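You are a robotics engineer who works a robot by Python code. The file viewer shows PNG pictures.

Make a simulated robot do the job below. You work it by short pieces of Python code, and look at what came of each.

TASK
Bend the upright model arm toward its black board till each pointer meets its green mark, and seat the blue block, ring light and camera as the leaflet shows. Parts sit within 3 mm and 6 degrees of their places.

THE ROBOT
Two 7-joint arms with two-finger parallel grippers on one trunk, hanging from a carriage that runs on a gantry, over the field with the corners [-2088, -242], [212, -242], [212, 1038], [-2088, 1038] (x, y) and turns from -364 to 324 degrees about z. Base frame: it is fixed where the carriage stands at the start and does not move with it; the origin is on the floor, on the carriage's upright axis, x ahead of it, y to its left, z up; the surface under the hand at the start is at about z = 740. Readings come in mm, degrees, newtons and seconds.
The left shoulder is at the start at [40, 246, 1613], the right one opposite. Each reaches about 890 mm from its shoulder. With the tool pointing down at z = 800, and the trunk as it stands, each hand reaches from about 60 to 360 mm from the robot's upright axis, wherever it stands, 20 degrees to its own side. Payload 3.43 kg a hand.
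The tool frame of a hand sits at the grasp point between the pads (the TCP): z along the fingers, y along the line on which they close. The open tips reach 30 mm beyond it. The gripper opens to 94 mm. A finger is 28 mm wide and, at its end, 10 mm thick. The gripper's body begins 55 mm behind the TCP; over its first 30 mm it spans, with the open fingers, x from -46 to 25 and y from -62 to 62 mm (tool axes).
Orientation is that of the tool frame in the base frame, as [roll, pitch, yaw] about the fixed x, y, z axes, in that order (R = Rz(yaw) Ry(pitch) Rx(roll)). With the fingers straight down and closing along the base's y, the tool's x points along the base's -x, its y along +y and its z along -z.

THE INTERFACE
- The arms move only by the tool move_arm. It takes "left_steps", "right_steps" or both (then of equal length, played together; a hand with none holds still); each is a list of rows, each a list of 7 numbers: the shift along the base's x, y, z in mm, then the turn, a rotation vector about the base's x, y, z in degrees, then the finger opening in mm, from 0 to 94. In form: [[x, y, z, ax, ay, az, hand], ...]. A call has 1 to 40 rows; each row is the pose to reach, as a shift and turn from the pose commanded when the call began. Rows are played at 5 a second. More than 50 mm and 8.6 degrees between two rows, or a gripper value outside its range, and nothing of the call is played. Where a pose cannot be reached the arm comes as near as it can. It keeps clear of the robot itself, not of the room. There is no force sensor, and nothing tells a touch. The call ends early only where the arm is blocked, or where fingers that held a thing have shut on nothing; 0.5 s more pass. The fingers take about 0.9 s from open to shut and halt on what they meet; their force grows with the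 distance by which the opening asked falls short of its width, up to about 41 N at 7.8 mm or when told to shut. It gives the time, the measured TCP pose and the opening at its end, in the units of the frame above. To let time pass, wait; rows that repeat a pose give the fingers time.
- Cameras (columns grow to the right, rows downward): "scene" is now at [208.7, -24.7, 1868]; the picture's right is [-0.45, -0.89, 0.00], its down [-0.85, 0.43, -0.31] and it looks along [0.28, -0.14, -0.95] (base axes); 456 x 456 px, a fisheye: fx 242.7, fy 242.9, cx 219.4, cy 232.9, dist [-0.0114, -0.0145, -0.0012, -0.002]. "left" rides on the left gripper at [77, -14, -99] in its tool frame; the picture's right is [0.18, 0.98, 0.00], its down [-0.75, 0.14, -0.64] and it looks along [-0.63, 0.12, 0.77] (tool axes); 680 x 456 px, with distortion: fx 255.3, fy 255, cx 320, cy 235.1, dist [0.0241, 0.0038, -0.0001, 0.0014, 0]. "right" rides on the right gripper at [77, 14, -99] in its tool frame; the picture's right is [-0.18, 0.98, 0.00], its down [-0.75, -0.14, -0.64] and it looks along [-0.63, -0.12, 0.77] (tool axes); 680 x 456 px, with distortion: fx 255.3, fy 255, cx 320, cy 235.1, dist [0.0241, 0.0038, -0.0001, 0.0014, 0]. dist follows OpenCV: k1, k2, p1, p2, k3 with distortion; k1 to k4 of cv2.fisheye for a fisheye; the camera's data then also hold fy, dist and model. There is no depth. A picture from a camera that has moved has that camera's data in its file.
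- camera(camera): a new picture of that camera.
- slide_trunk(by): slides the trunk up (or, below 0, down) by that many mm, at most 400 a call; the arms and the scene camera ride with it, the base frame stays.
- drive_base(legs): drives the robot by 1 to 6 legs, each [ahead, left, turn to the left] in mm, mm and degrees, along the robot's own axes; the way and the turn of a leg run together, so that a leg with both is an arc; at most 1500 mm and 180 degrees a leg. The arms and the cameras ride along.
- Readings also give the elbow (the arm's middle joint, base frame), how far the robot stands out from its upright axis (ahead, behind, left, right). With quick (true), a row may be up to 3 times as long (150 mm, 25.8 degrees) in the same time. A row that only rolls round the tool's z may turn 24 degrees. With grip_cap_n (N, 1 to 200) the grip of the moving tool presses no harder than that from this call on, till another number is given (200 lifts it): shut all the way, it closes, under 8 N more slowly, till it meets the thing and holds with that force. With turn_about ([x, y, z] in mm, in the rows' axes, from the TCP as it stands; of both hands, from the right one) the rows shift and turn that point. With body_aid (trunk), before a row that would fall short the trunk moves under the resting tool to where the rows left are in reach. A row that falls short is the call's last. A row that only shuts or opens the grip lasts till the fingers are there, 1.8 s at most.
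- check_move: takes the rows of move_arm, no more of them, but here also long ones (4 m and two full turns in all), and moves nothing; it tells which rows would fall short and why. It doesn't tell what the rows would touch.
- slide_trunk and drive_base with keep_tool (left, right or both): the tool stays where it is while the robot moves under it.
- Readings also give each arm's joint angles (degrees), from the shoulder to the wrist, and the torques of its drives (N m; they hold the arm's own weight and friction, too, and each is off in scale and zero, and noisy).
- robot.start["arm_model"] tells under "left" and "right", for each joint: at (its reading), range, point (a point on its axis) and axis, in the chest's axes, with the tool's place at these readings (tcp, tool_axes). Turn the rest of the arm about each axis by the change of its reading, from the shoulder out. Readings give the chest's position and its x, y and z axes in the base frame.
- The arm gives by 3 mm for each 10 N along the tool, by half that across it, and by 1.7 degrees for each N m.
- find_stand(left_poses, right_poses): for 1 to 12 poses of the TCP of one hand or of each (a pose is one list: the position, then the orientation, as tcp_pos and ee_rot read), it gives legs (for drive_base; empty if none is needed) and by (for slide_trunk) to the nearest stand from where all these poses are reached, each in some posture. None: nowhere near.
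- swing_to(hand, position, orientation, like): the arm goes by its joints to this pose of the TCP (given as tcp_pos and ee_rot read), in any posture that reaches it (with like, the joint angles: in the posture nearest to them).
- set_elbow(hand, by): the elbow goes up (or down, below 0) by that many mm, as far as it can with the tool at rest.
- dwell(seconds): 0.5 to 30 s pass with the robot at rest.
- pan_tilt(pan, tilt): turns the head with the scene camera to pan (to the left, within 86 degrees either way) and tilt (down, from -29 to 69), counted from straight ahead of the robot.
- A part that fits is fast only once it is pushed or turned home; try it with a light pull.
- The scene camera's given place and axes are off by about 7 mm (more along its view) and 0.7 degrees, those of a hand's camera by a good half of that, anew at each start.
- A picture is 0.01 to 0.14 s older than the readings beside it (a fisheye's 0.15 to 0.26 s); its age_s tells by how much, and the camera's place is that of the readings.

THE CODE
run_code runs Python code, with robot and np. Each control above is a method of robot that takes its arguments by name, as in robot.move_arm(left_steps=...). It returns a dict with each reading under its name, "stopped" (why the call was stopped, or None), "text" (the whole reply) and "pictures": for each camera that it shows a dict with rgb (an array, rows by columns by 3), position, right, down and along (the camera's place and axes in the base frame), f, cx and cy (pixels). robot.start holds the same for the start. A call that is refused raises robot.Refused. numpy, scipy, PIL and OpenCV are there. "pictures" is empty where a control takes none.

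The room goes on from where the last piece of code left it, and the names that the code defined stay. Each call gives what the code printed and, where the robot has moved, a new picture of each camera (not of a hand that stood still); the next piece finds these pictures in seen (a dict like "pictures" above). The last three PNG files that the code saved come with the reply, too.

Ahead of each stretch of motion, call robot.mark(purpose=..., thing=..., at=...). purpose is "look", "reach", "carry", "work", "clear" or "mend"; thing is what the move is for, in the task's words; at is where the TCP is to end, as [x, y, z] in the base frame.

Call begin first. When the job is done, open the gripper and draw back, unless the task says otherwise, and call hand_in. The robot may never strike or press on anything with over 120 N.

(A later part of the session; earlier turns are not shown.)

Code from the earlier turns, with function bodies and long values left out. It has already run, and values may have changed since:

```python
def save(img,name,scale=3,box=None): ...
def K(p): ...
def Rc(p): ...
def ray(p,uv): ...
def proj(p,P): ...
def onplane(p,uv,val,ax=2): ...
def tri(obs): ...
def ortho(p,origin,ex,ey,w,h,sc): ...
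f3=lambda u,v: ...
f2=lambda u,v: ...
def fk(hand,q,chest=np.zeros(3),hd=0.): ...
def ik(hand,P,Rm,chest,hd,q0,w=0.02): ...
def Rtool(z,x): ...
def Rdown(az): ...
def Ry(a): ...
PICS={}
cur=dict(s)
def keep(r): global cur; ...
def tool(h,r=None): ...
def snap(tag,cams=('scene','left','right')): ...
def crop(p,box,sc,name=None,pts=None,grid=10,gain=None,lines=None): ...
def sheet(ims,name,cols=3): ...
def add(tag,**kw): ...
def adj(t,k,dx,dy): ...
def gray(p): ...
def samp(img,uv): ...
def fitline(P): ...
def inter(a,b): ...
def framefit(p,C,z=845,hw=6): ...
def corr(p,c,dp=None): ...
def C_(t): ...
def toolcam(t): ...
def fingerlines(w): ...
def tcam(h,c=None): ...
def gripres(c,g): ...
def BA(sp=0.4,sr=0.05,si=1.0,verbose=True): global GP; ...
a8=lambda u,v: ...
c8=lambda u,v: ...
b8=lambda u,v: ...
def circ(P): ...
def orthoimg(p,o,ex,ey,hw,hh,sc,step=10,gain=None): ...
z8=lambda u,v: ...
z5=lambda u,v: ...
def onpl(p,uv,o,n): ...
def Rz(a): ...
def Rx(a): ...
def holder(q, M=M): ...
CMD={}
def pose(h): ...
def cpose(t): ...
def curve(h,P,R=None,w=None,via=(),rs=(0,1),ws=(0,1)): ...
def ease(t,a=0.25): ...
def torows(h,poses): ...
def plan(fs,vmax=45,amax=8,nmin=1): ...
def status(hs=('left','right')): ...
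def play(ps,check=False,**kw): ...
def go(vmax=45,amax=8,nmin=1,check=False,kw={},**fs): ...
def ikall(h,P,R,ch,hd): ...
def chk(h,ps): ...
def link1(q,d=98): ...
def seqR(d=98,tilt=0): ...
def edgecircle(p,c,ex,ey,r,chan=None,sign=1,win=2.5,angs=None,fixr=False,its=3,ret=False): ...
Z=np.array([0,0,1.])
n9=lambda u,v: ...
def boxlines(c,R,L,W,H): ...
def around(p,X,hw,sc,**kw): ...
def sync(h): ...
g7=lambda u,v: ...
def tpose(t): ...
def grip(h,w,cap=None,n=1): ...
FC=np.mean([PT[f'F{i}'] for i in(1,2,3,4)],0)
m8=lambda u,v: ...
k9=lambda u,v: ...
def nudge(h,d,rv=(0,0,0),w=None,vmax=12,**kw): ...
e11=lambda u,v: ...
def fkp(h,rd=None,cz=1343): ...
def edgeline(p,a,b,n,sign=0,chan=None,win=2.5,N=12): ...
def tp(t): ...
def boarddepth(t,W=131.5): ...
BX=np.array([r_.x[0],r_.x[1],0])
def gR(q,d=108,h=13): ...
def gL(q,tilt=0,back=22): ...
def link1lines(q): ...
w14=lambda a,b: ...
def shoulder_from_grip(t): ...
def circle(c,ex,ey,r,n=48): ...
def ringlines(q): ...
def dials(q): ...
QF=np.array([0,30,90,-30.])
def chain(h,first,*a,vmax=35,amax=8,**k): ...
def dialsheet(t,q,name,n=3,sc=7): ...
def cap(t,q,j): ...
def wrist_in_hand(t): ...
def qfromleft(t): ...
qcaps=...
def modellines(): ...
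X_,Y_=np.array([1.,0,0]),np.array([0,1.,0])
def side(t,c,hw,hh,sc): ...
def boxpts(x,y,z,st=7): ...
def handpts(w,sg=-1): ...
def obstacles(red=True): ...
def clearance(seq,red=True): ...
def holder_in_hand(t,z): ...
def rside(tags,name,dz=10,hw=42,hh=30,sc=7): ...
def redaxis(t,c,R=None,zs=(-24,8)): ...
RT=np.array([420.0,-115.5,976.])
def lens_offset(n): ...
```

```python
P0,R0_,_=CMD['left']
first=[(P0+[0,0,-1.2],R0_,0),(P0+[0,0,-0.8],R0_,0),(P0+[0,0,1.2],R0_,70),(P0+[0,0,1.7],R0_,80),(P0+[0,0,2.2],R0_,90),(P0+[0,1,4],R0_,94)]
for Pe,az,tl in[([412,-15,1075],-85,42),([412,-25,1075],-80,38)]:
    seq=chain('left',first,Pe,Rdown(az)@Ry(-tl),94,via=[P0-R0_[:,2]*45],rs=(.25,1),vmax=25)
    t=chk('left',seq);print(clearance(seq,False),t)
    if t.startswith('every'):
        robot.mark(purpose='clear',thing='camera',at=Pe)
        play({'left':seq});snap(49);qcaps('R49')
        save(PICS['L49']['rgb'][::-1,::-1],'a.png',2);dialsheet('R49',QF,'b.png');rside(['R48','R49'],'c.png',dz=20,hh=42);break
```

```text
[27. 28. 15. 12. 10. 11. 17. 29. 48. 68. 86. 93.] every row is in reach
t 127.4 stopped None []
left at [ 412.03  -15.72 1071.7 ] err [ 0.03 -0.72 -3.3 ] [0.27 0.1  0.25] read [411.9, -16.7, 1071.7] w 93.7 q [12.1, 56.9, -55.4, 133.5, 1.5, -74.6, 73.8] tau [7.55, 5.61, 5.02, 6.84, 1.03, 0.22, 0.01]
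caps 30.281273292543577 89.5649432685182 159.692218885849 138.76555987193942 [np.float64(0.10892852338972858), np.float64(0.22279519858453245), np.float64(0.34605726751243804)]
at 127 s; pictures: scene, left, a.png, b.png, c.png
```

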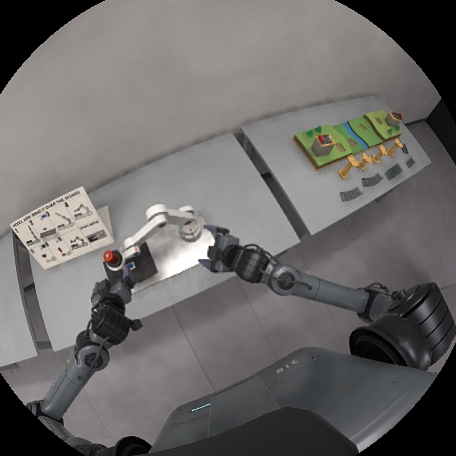

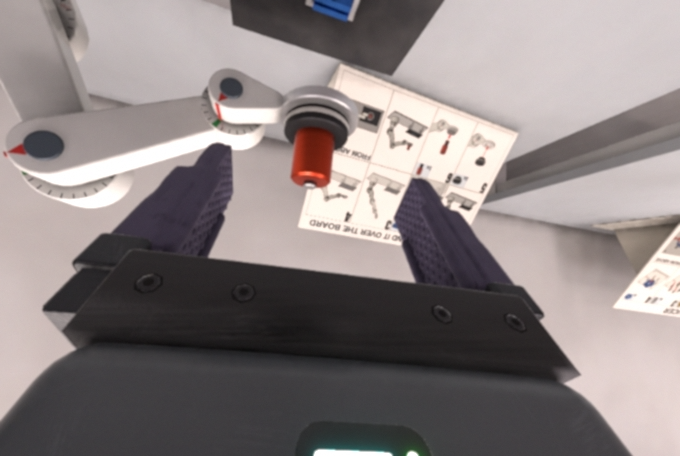

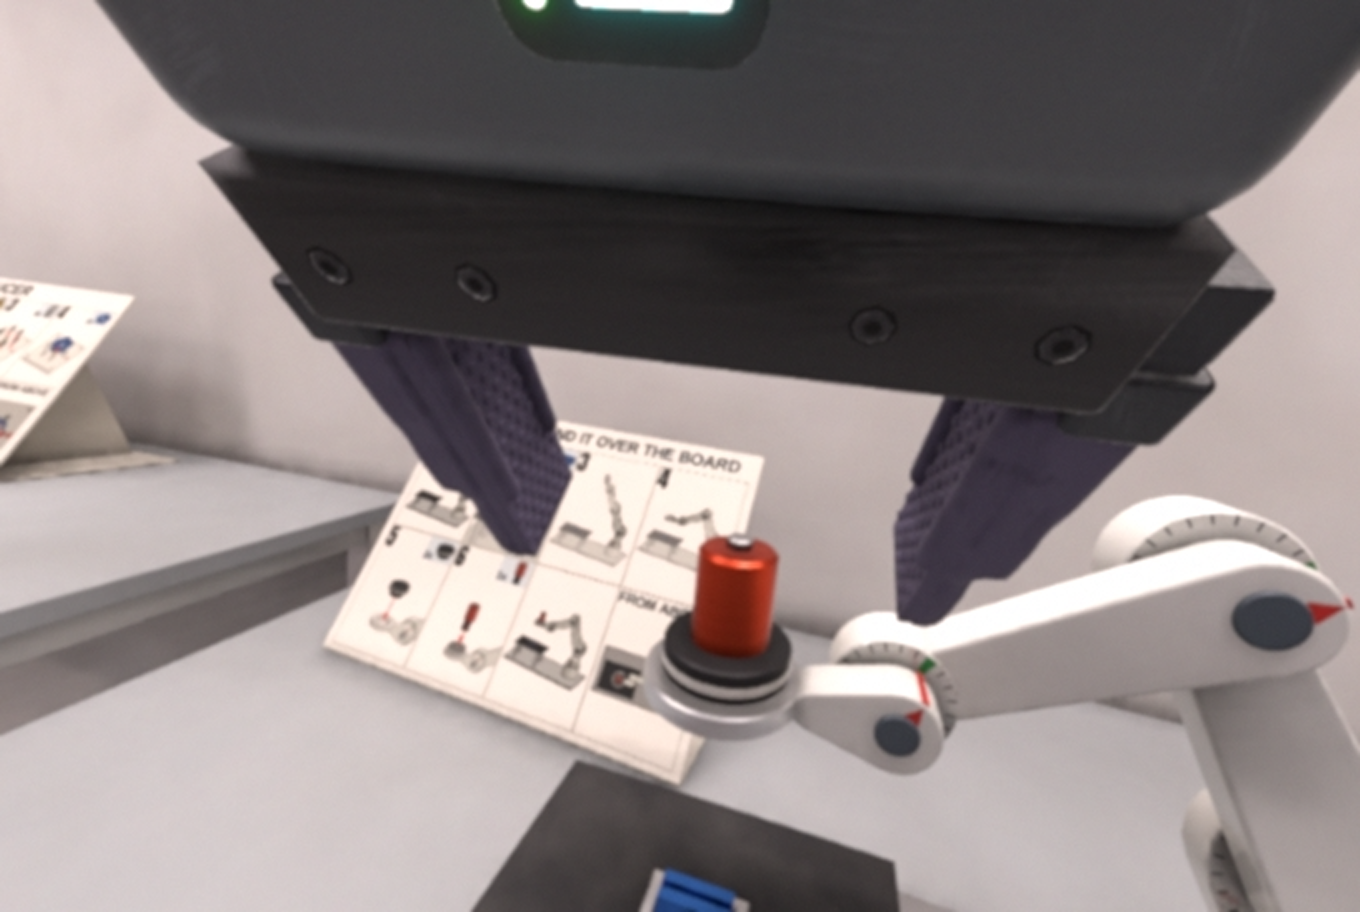

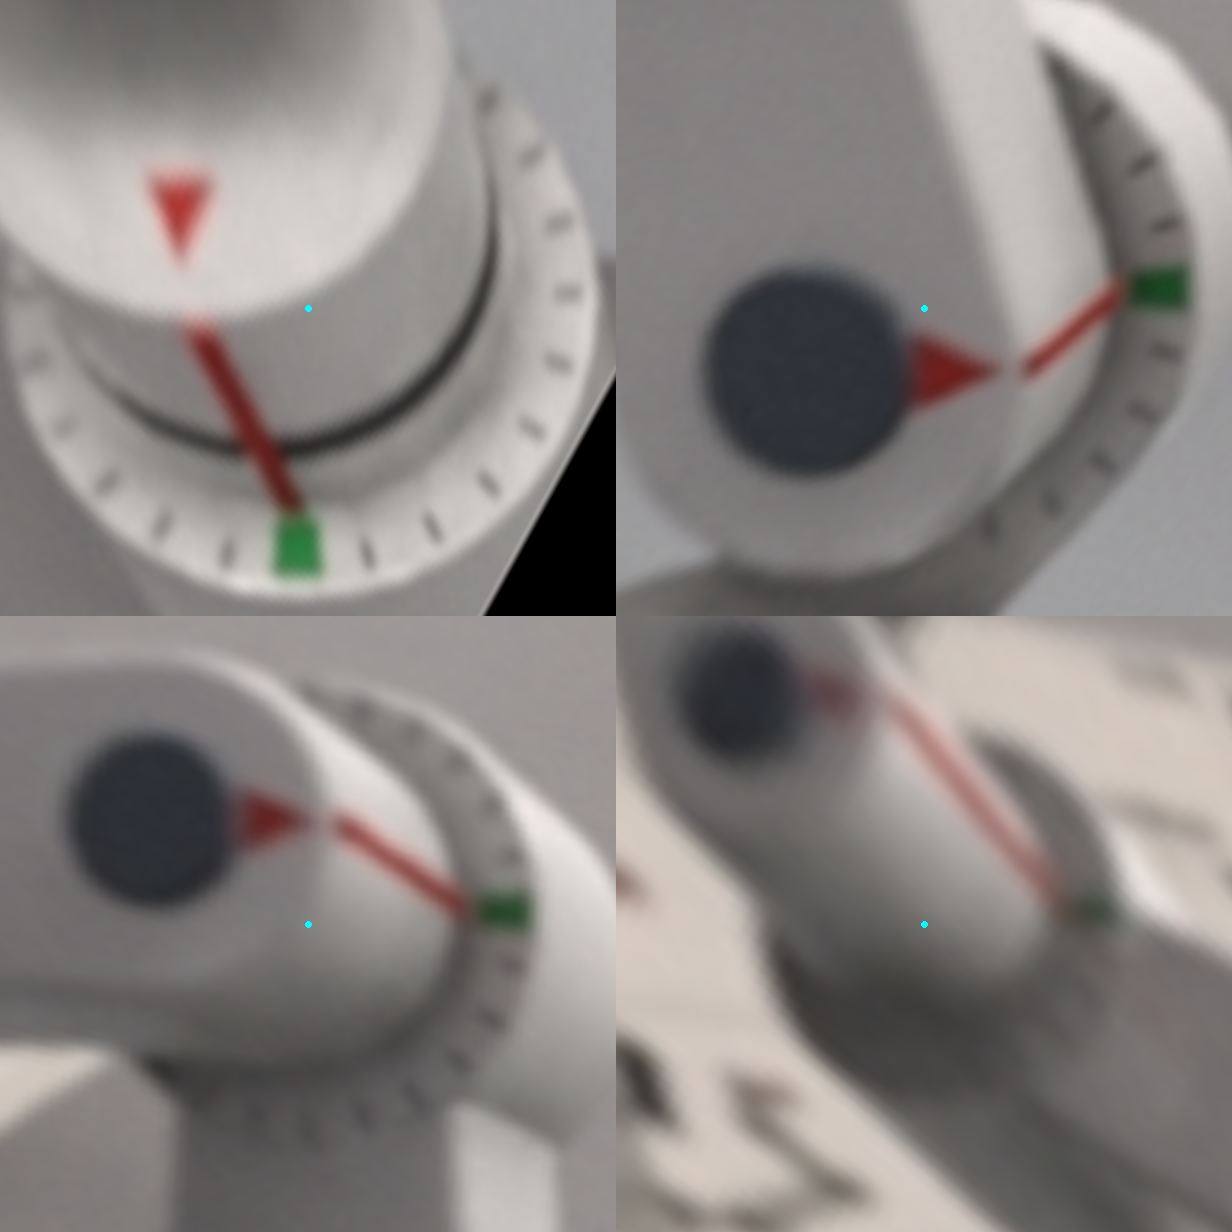

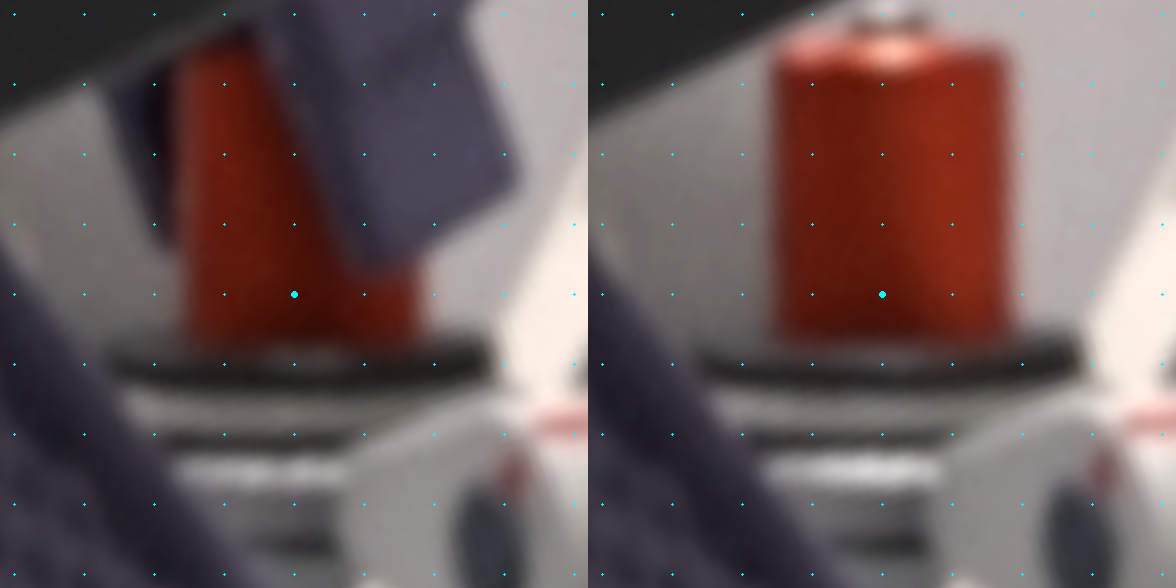

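```python
keep(robot.dwell(seconds=2));snap(50)
for t in('L49','L50'):
    p=dict(C_('L49'));p['rgb']=PICS[t]['rgb']
    print(t,'ring band',edgecircle(p,RT-[0,0,6.2],X_,Y_,29,sign=1,angs=np.arange(40,150,3),win=3,fixr=True))
    o,w,n=redaxis(t,RT+[0,0,27],zs=(-5,9));print('  camera axis offset',o[[0,5,-1]],w,n)
    print('  board far edge',edgeline(p,[380,-179.7,832],[480,-179.7,832],Y_,-1,win=8)[:,1].mean(),'x edges',edgeline(p,[518.3,-170,832],[518.3,-130,832],X_,1,win=6)[:,0].mean(),edgeline(p,[319.5,-175,832],[319.5,-150,832],X_,-1,win=6)[:,0].mean())
qcaps('R50')
p=C_('L48');print('L48 ring',edgecircle(p,RT-[0,0,6.2],X_,Y_,29,sign=1,angs=np.arange(50,150,3),win=3,fixr=True))
sheet([orthoimg(p,FC,-X_,Y_,35,35,8,step=5),side('L50',RT+[0,0,5],56,56,5)],'a.png',2)
```

```text
L49 ring band (array([ 420.62, -119.22,  969.8 ]), 29, np.float64(0.12263891852333586))
  camera axis offset [-0.31 -0.27 -0.22] 34.39890207837717 [ 0.99  0.15 -0.  ]
  board far edge -182.74313729321418 x edges 518.3966568370452 319.37354170140026
L50 ring band (array([ 420.13, -117.64,  969.8 ]), 29, np.float64(0.03816613639201094))
  camera axis offset [-0.69 -0.58 -0.49] 34.63556141562083 [ 0.99  0.15 -0.  ]
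  board far edge -181.89513174339638 x edges 517.5784843285675 318.90924165821997
caps 30.294203235828647 89.52974237738411 160.34640526463215 139.45112292020698 [np.float64(0.0928371329005735), np.float64(0.25195548889632224), np.float64(0.25120691619982516)]
L48 ring (array([ 421.3 , -116.65,  969.8 ]), 29, np.float64(0.03430856906543234))
at 129 s; pictures: scene, a.png
```

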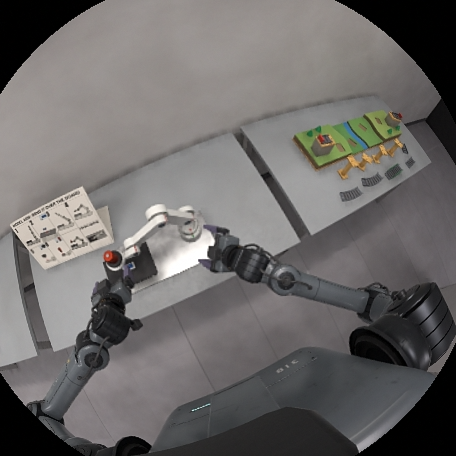

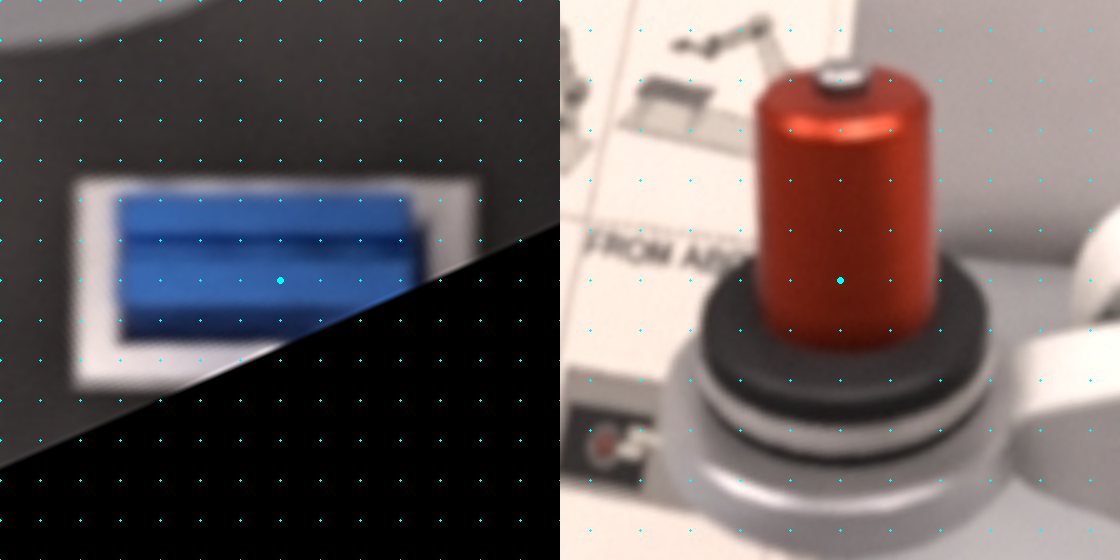

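```python
for t,z in(('L37',66.5),('L38',46.5),('L39',40.3),('L40',34.3),('L41',32)):
    p=C_(t);P,R=tpose(t)
    a=edgecircle(tp(t),[-3.8,1.8,z] if t=='L37' else [-.6,0,z],X_,Y_,36.0,sign=-1,win=2,angs=np.r_[np.arange(0,70,3),np.arange(-65,-42,3)],fixr=True);H=P+R@a[0]
    fy=(edgeline(p,[400,-101.5,835.8],[410,-101.5,835.8],Y_,-1,win=3)[:,1].mean()+edgeline(p,[402,-106.6,835.8],[410,-106.6,835.8],Y_,1,win=3)[:,1].mean())/2-10.15
    fx=(edgeline(p,[394.3,-107,835.8],[394.3,-104,835.8],X_,1,win=3)[:,0].mean())+24.8
    by=edgeline(p,[380,-48.3,832.3],[440,-48.3,832.3],Y_,1,win=4)[:,1].mean()-65.75
    print(t,H,'frame',round(fx,1),round(fy,1),round(by,1),'ring',P+R@np.array([-1.45,.27,19.8]))
for t in('L45','L46','L47','L48','L50'):
    p=C_(t)
    b=edgecircle(p,RT-[0,0,6.2],X_,Y_,28.8,sign=1,angs=np.arange(50,150,3),win=3,fixr=True)[0]
    ex_=edgeline(p,[518.3,-165,832.3],[518.3,-130,832.3],X_,1,win=5)[:,0].mean()-99.4
    fy=edgeline(p,[440,-127,835.8],[442,-127,835.8],Y_,1,win=4)[:,1].mean()+12.9
    print(t,b,'frame',round(ex_,1),round(fy,1),'diff',round(b[0]-ex_,1),round(b[1]-fy,1))
for t in('R24','R33','R34','R42','R49','R50'):
    p=C_(t);im=ortho(p,BX+[-15,20,810],X_,Y_,30,35,10).astype(float);g=np.clip(im[...,1]-im[...,0]-25,0,None);gx=(g.sum(0)@np.arange(300))/g.sum()/10-15;gy=(g.sum(1)@np.arange(350))/g.sum()/10+20
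    im=ortho(p,BX+[gx-10,gy-39.5+33.2,815],X_,Z,20,20,10).astype(float);r_=np.clip(im[...,0]-im[...,1]-25,0,None);print(t,round((r_.sum(0)@np.arange(200))/r_.sum()/10-10,2))
```

```text
L37 [ 420.45 -114.97  963.44] frame 419.1 -113.6 -114.4 ring [ 417.57 -115.33 1010.14]
L38 [ 419.86 -114.7   963.28] frame 418.9 -113.0 -114.0 ring [ 421.4  -114.77  989.98]
L39 [ 418.66 -115.65  962.11] frame 417.8 -114.0 -114.8 ring [ 419.58 -116.04  982.61]
L40 [ 419.01 -116.09  963.13] frame 418.5 -114.7 -114.9 ring [ 419.78 -116.59  977.63]
L41 [ 420.1  -115.13  964.3 ] frame 419.5 -113.8 -113.9 ring [ 421.23 -114.89  976.49]
L45 [ 419.58 -115.94  969.8 ] frame 417.4 -114.2 diff 2.2 -1.8
L46 [ 420.62 -115.73  969.8 ] frame 418.6 -114.5 diff 2.0 -1.2
L47 [ 420.45 -116.01  969.8 ] frame 418.4 -113.5 diff 2.0 -2.5
L48 [ 421.27 -116.43  969.8 ] frame 420.1 -114.0 diff 1.2 -2.4
L50 [ 420.04 -117.6   969.8 ] frame 418.1 -114.9 diff 2.0 -2.7
R24 0.85
R33 0.81
R34 0.79
R42 0.77
R49 0.94
R50 0.8
at 129 s; pictures: none, as the robot has not moved
```

Request:
hand_in()

```text
Handed in.
```

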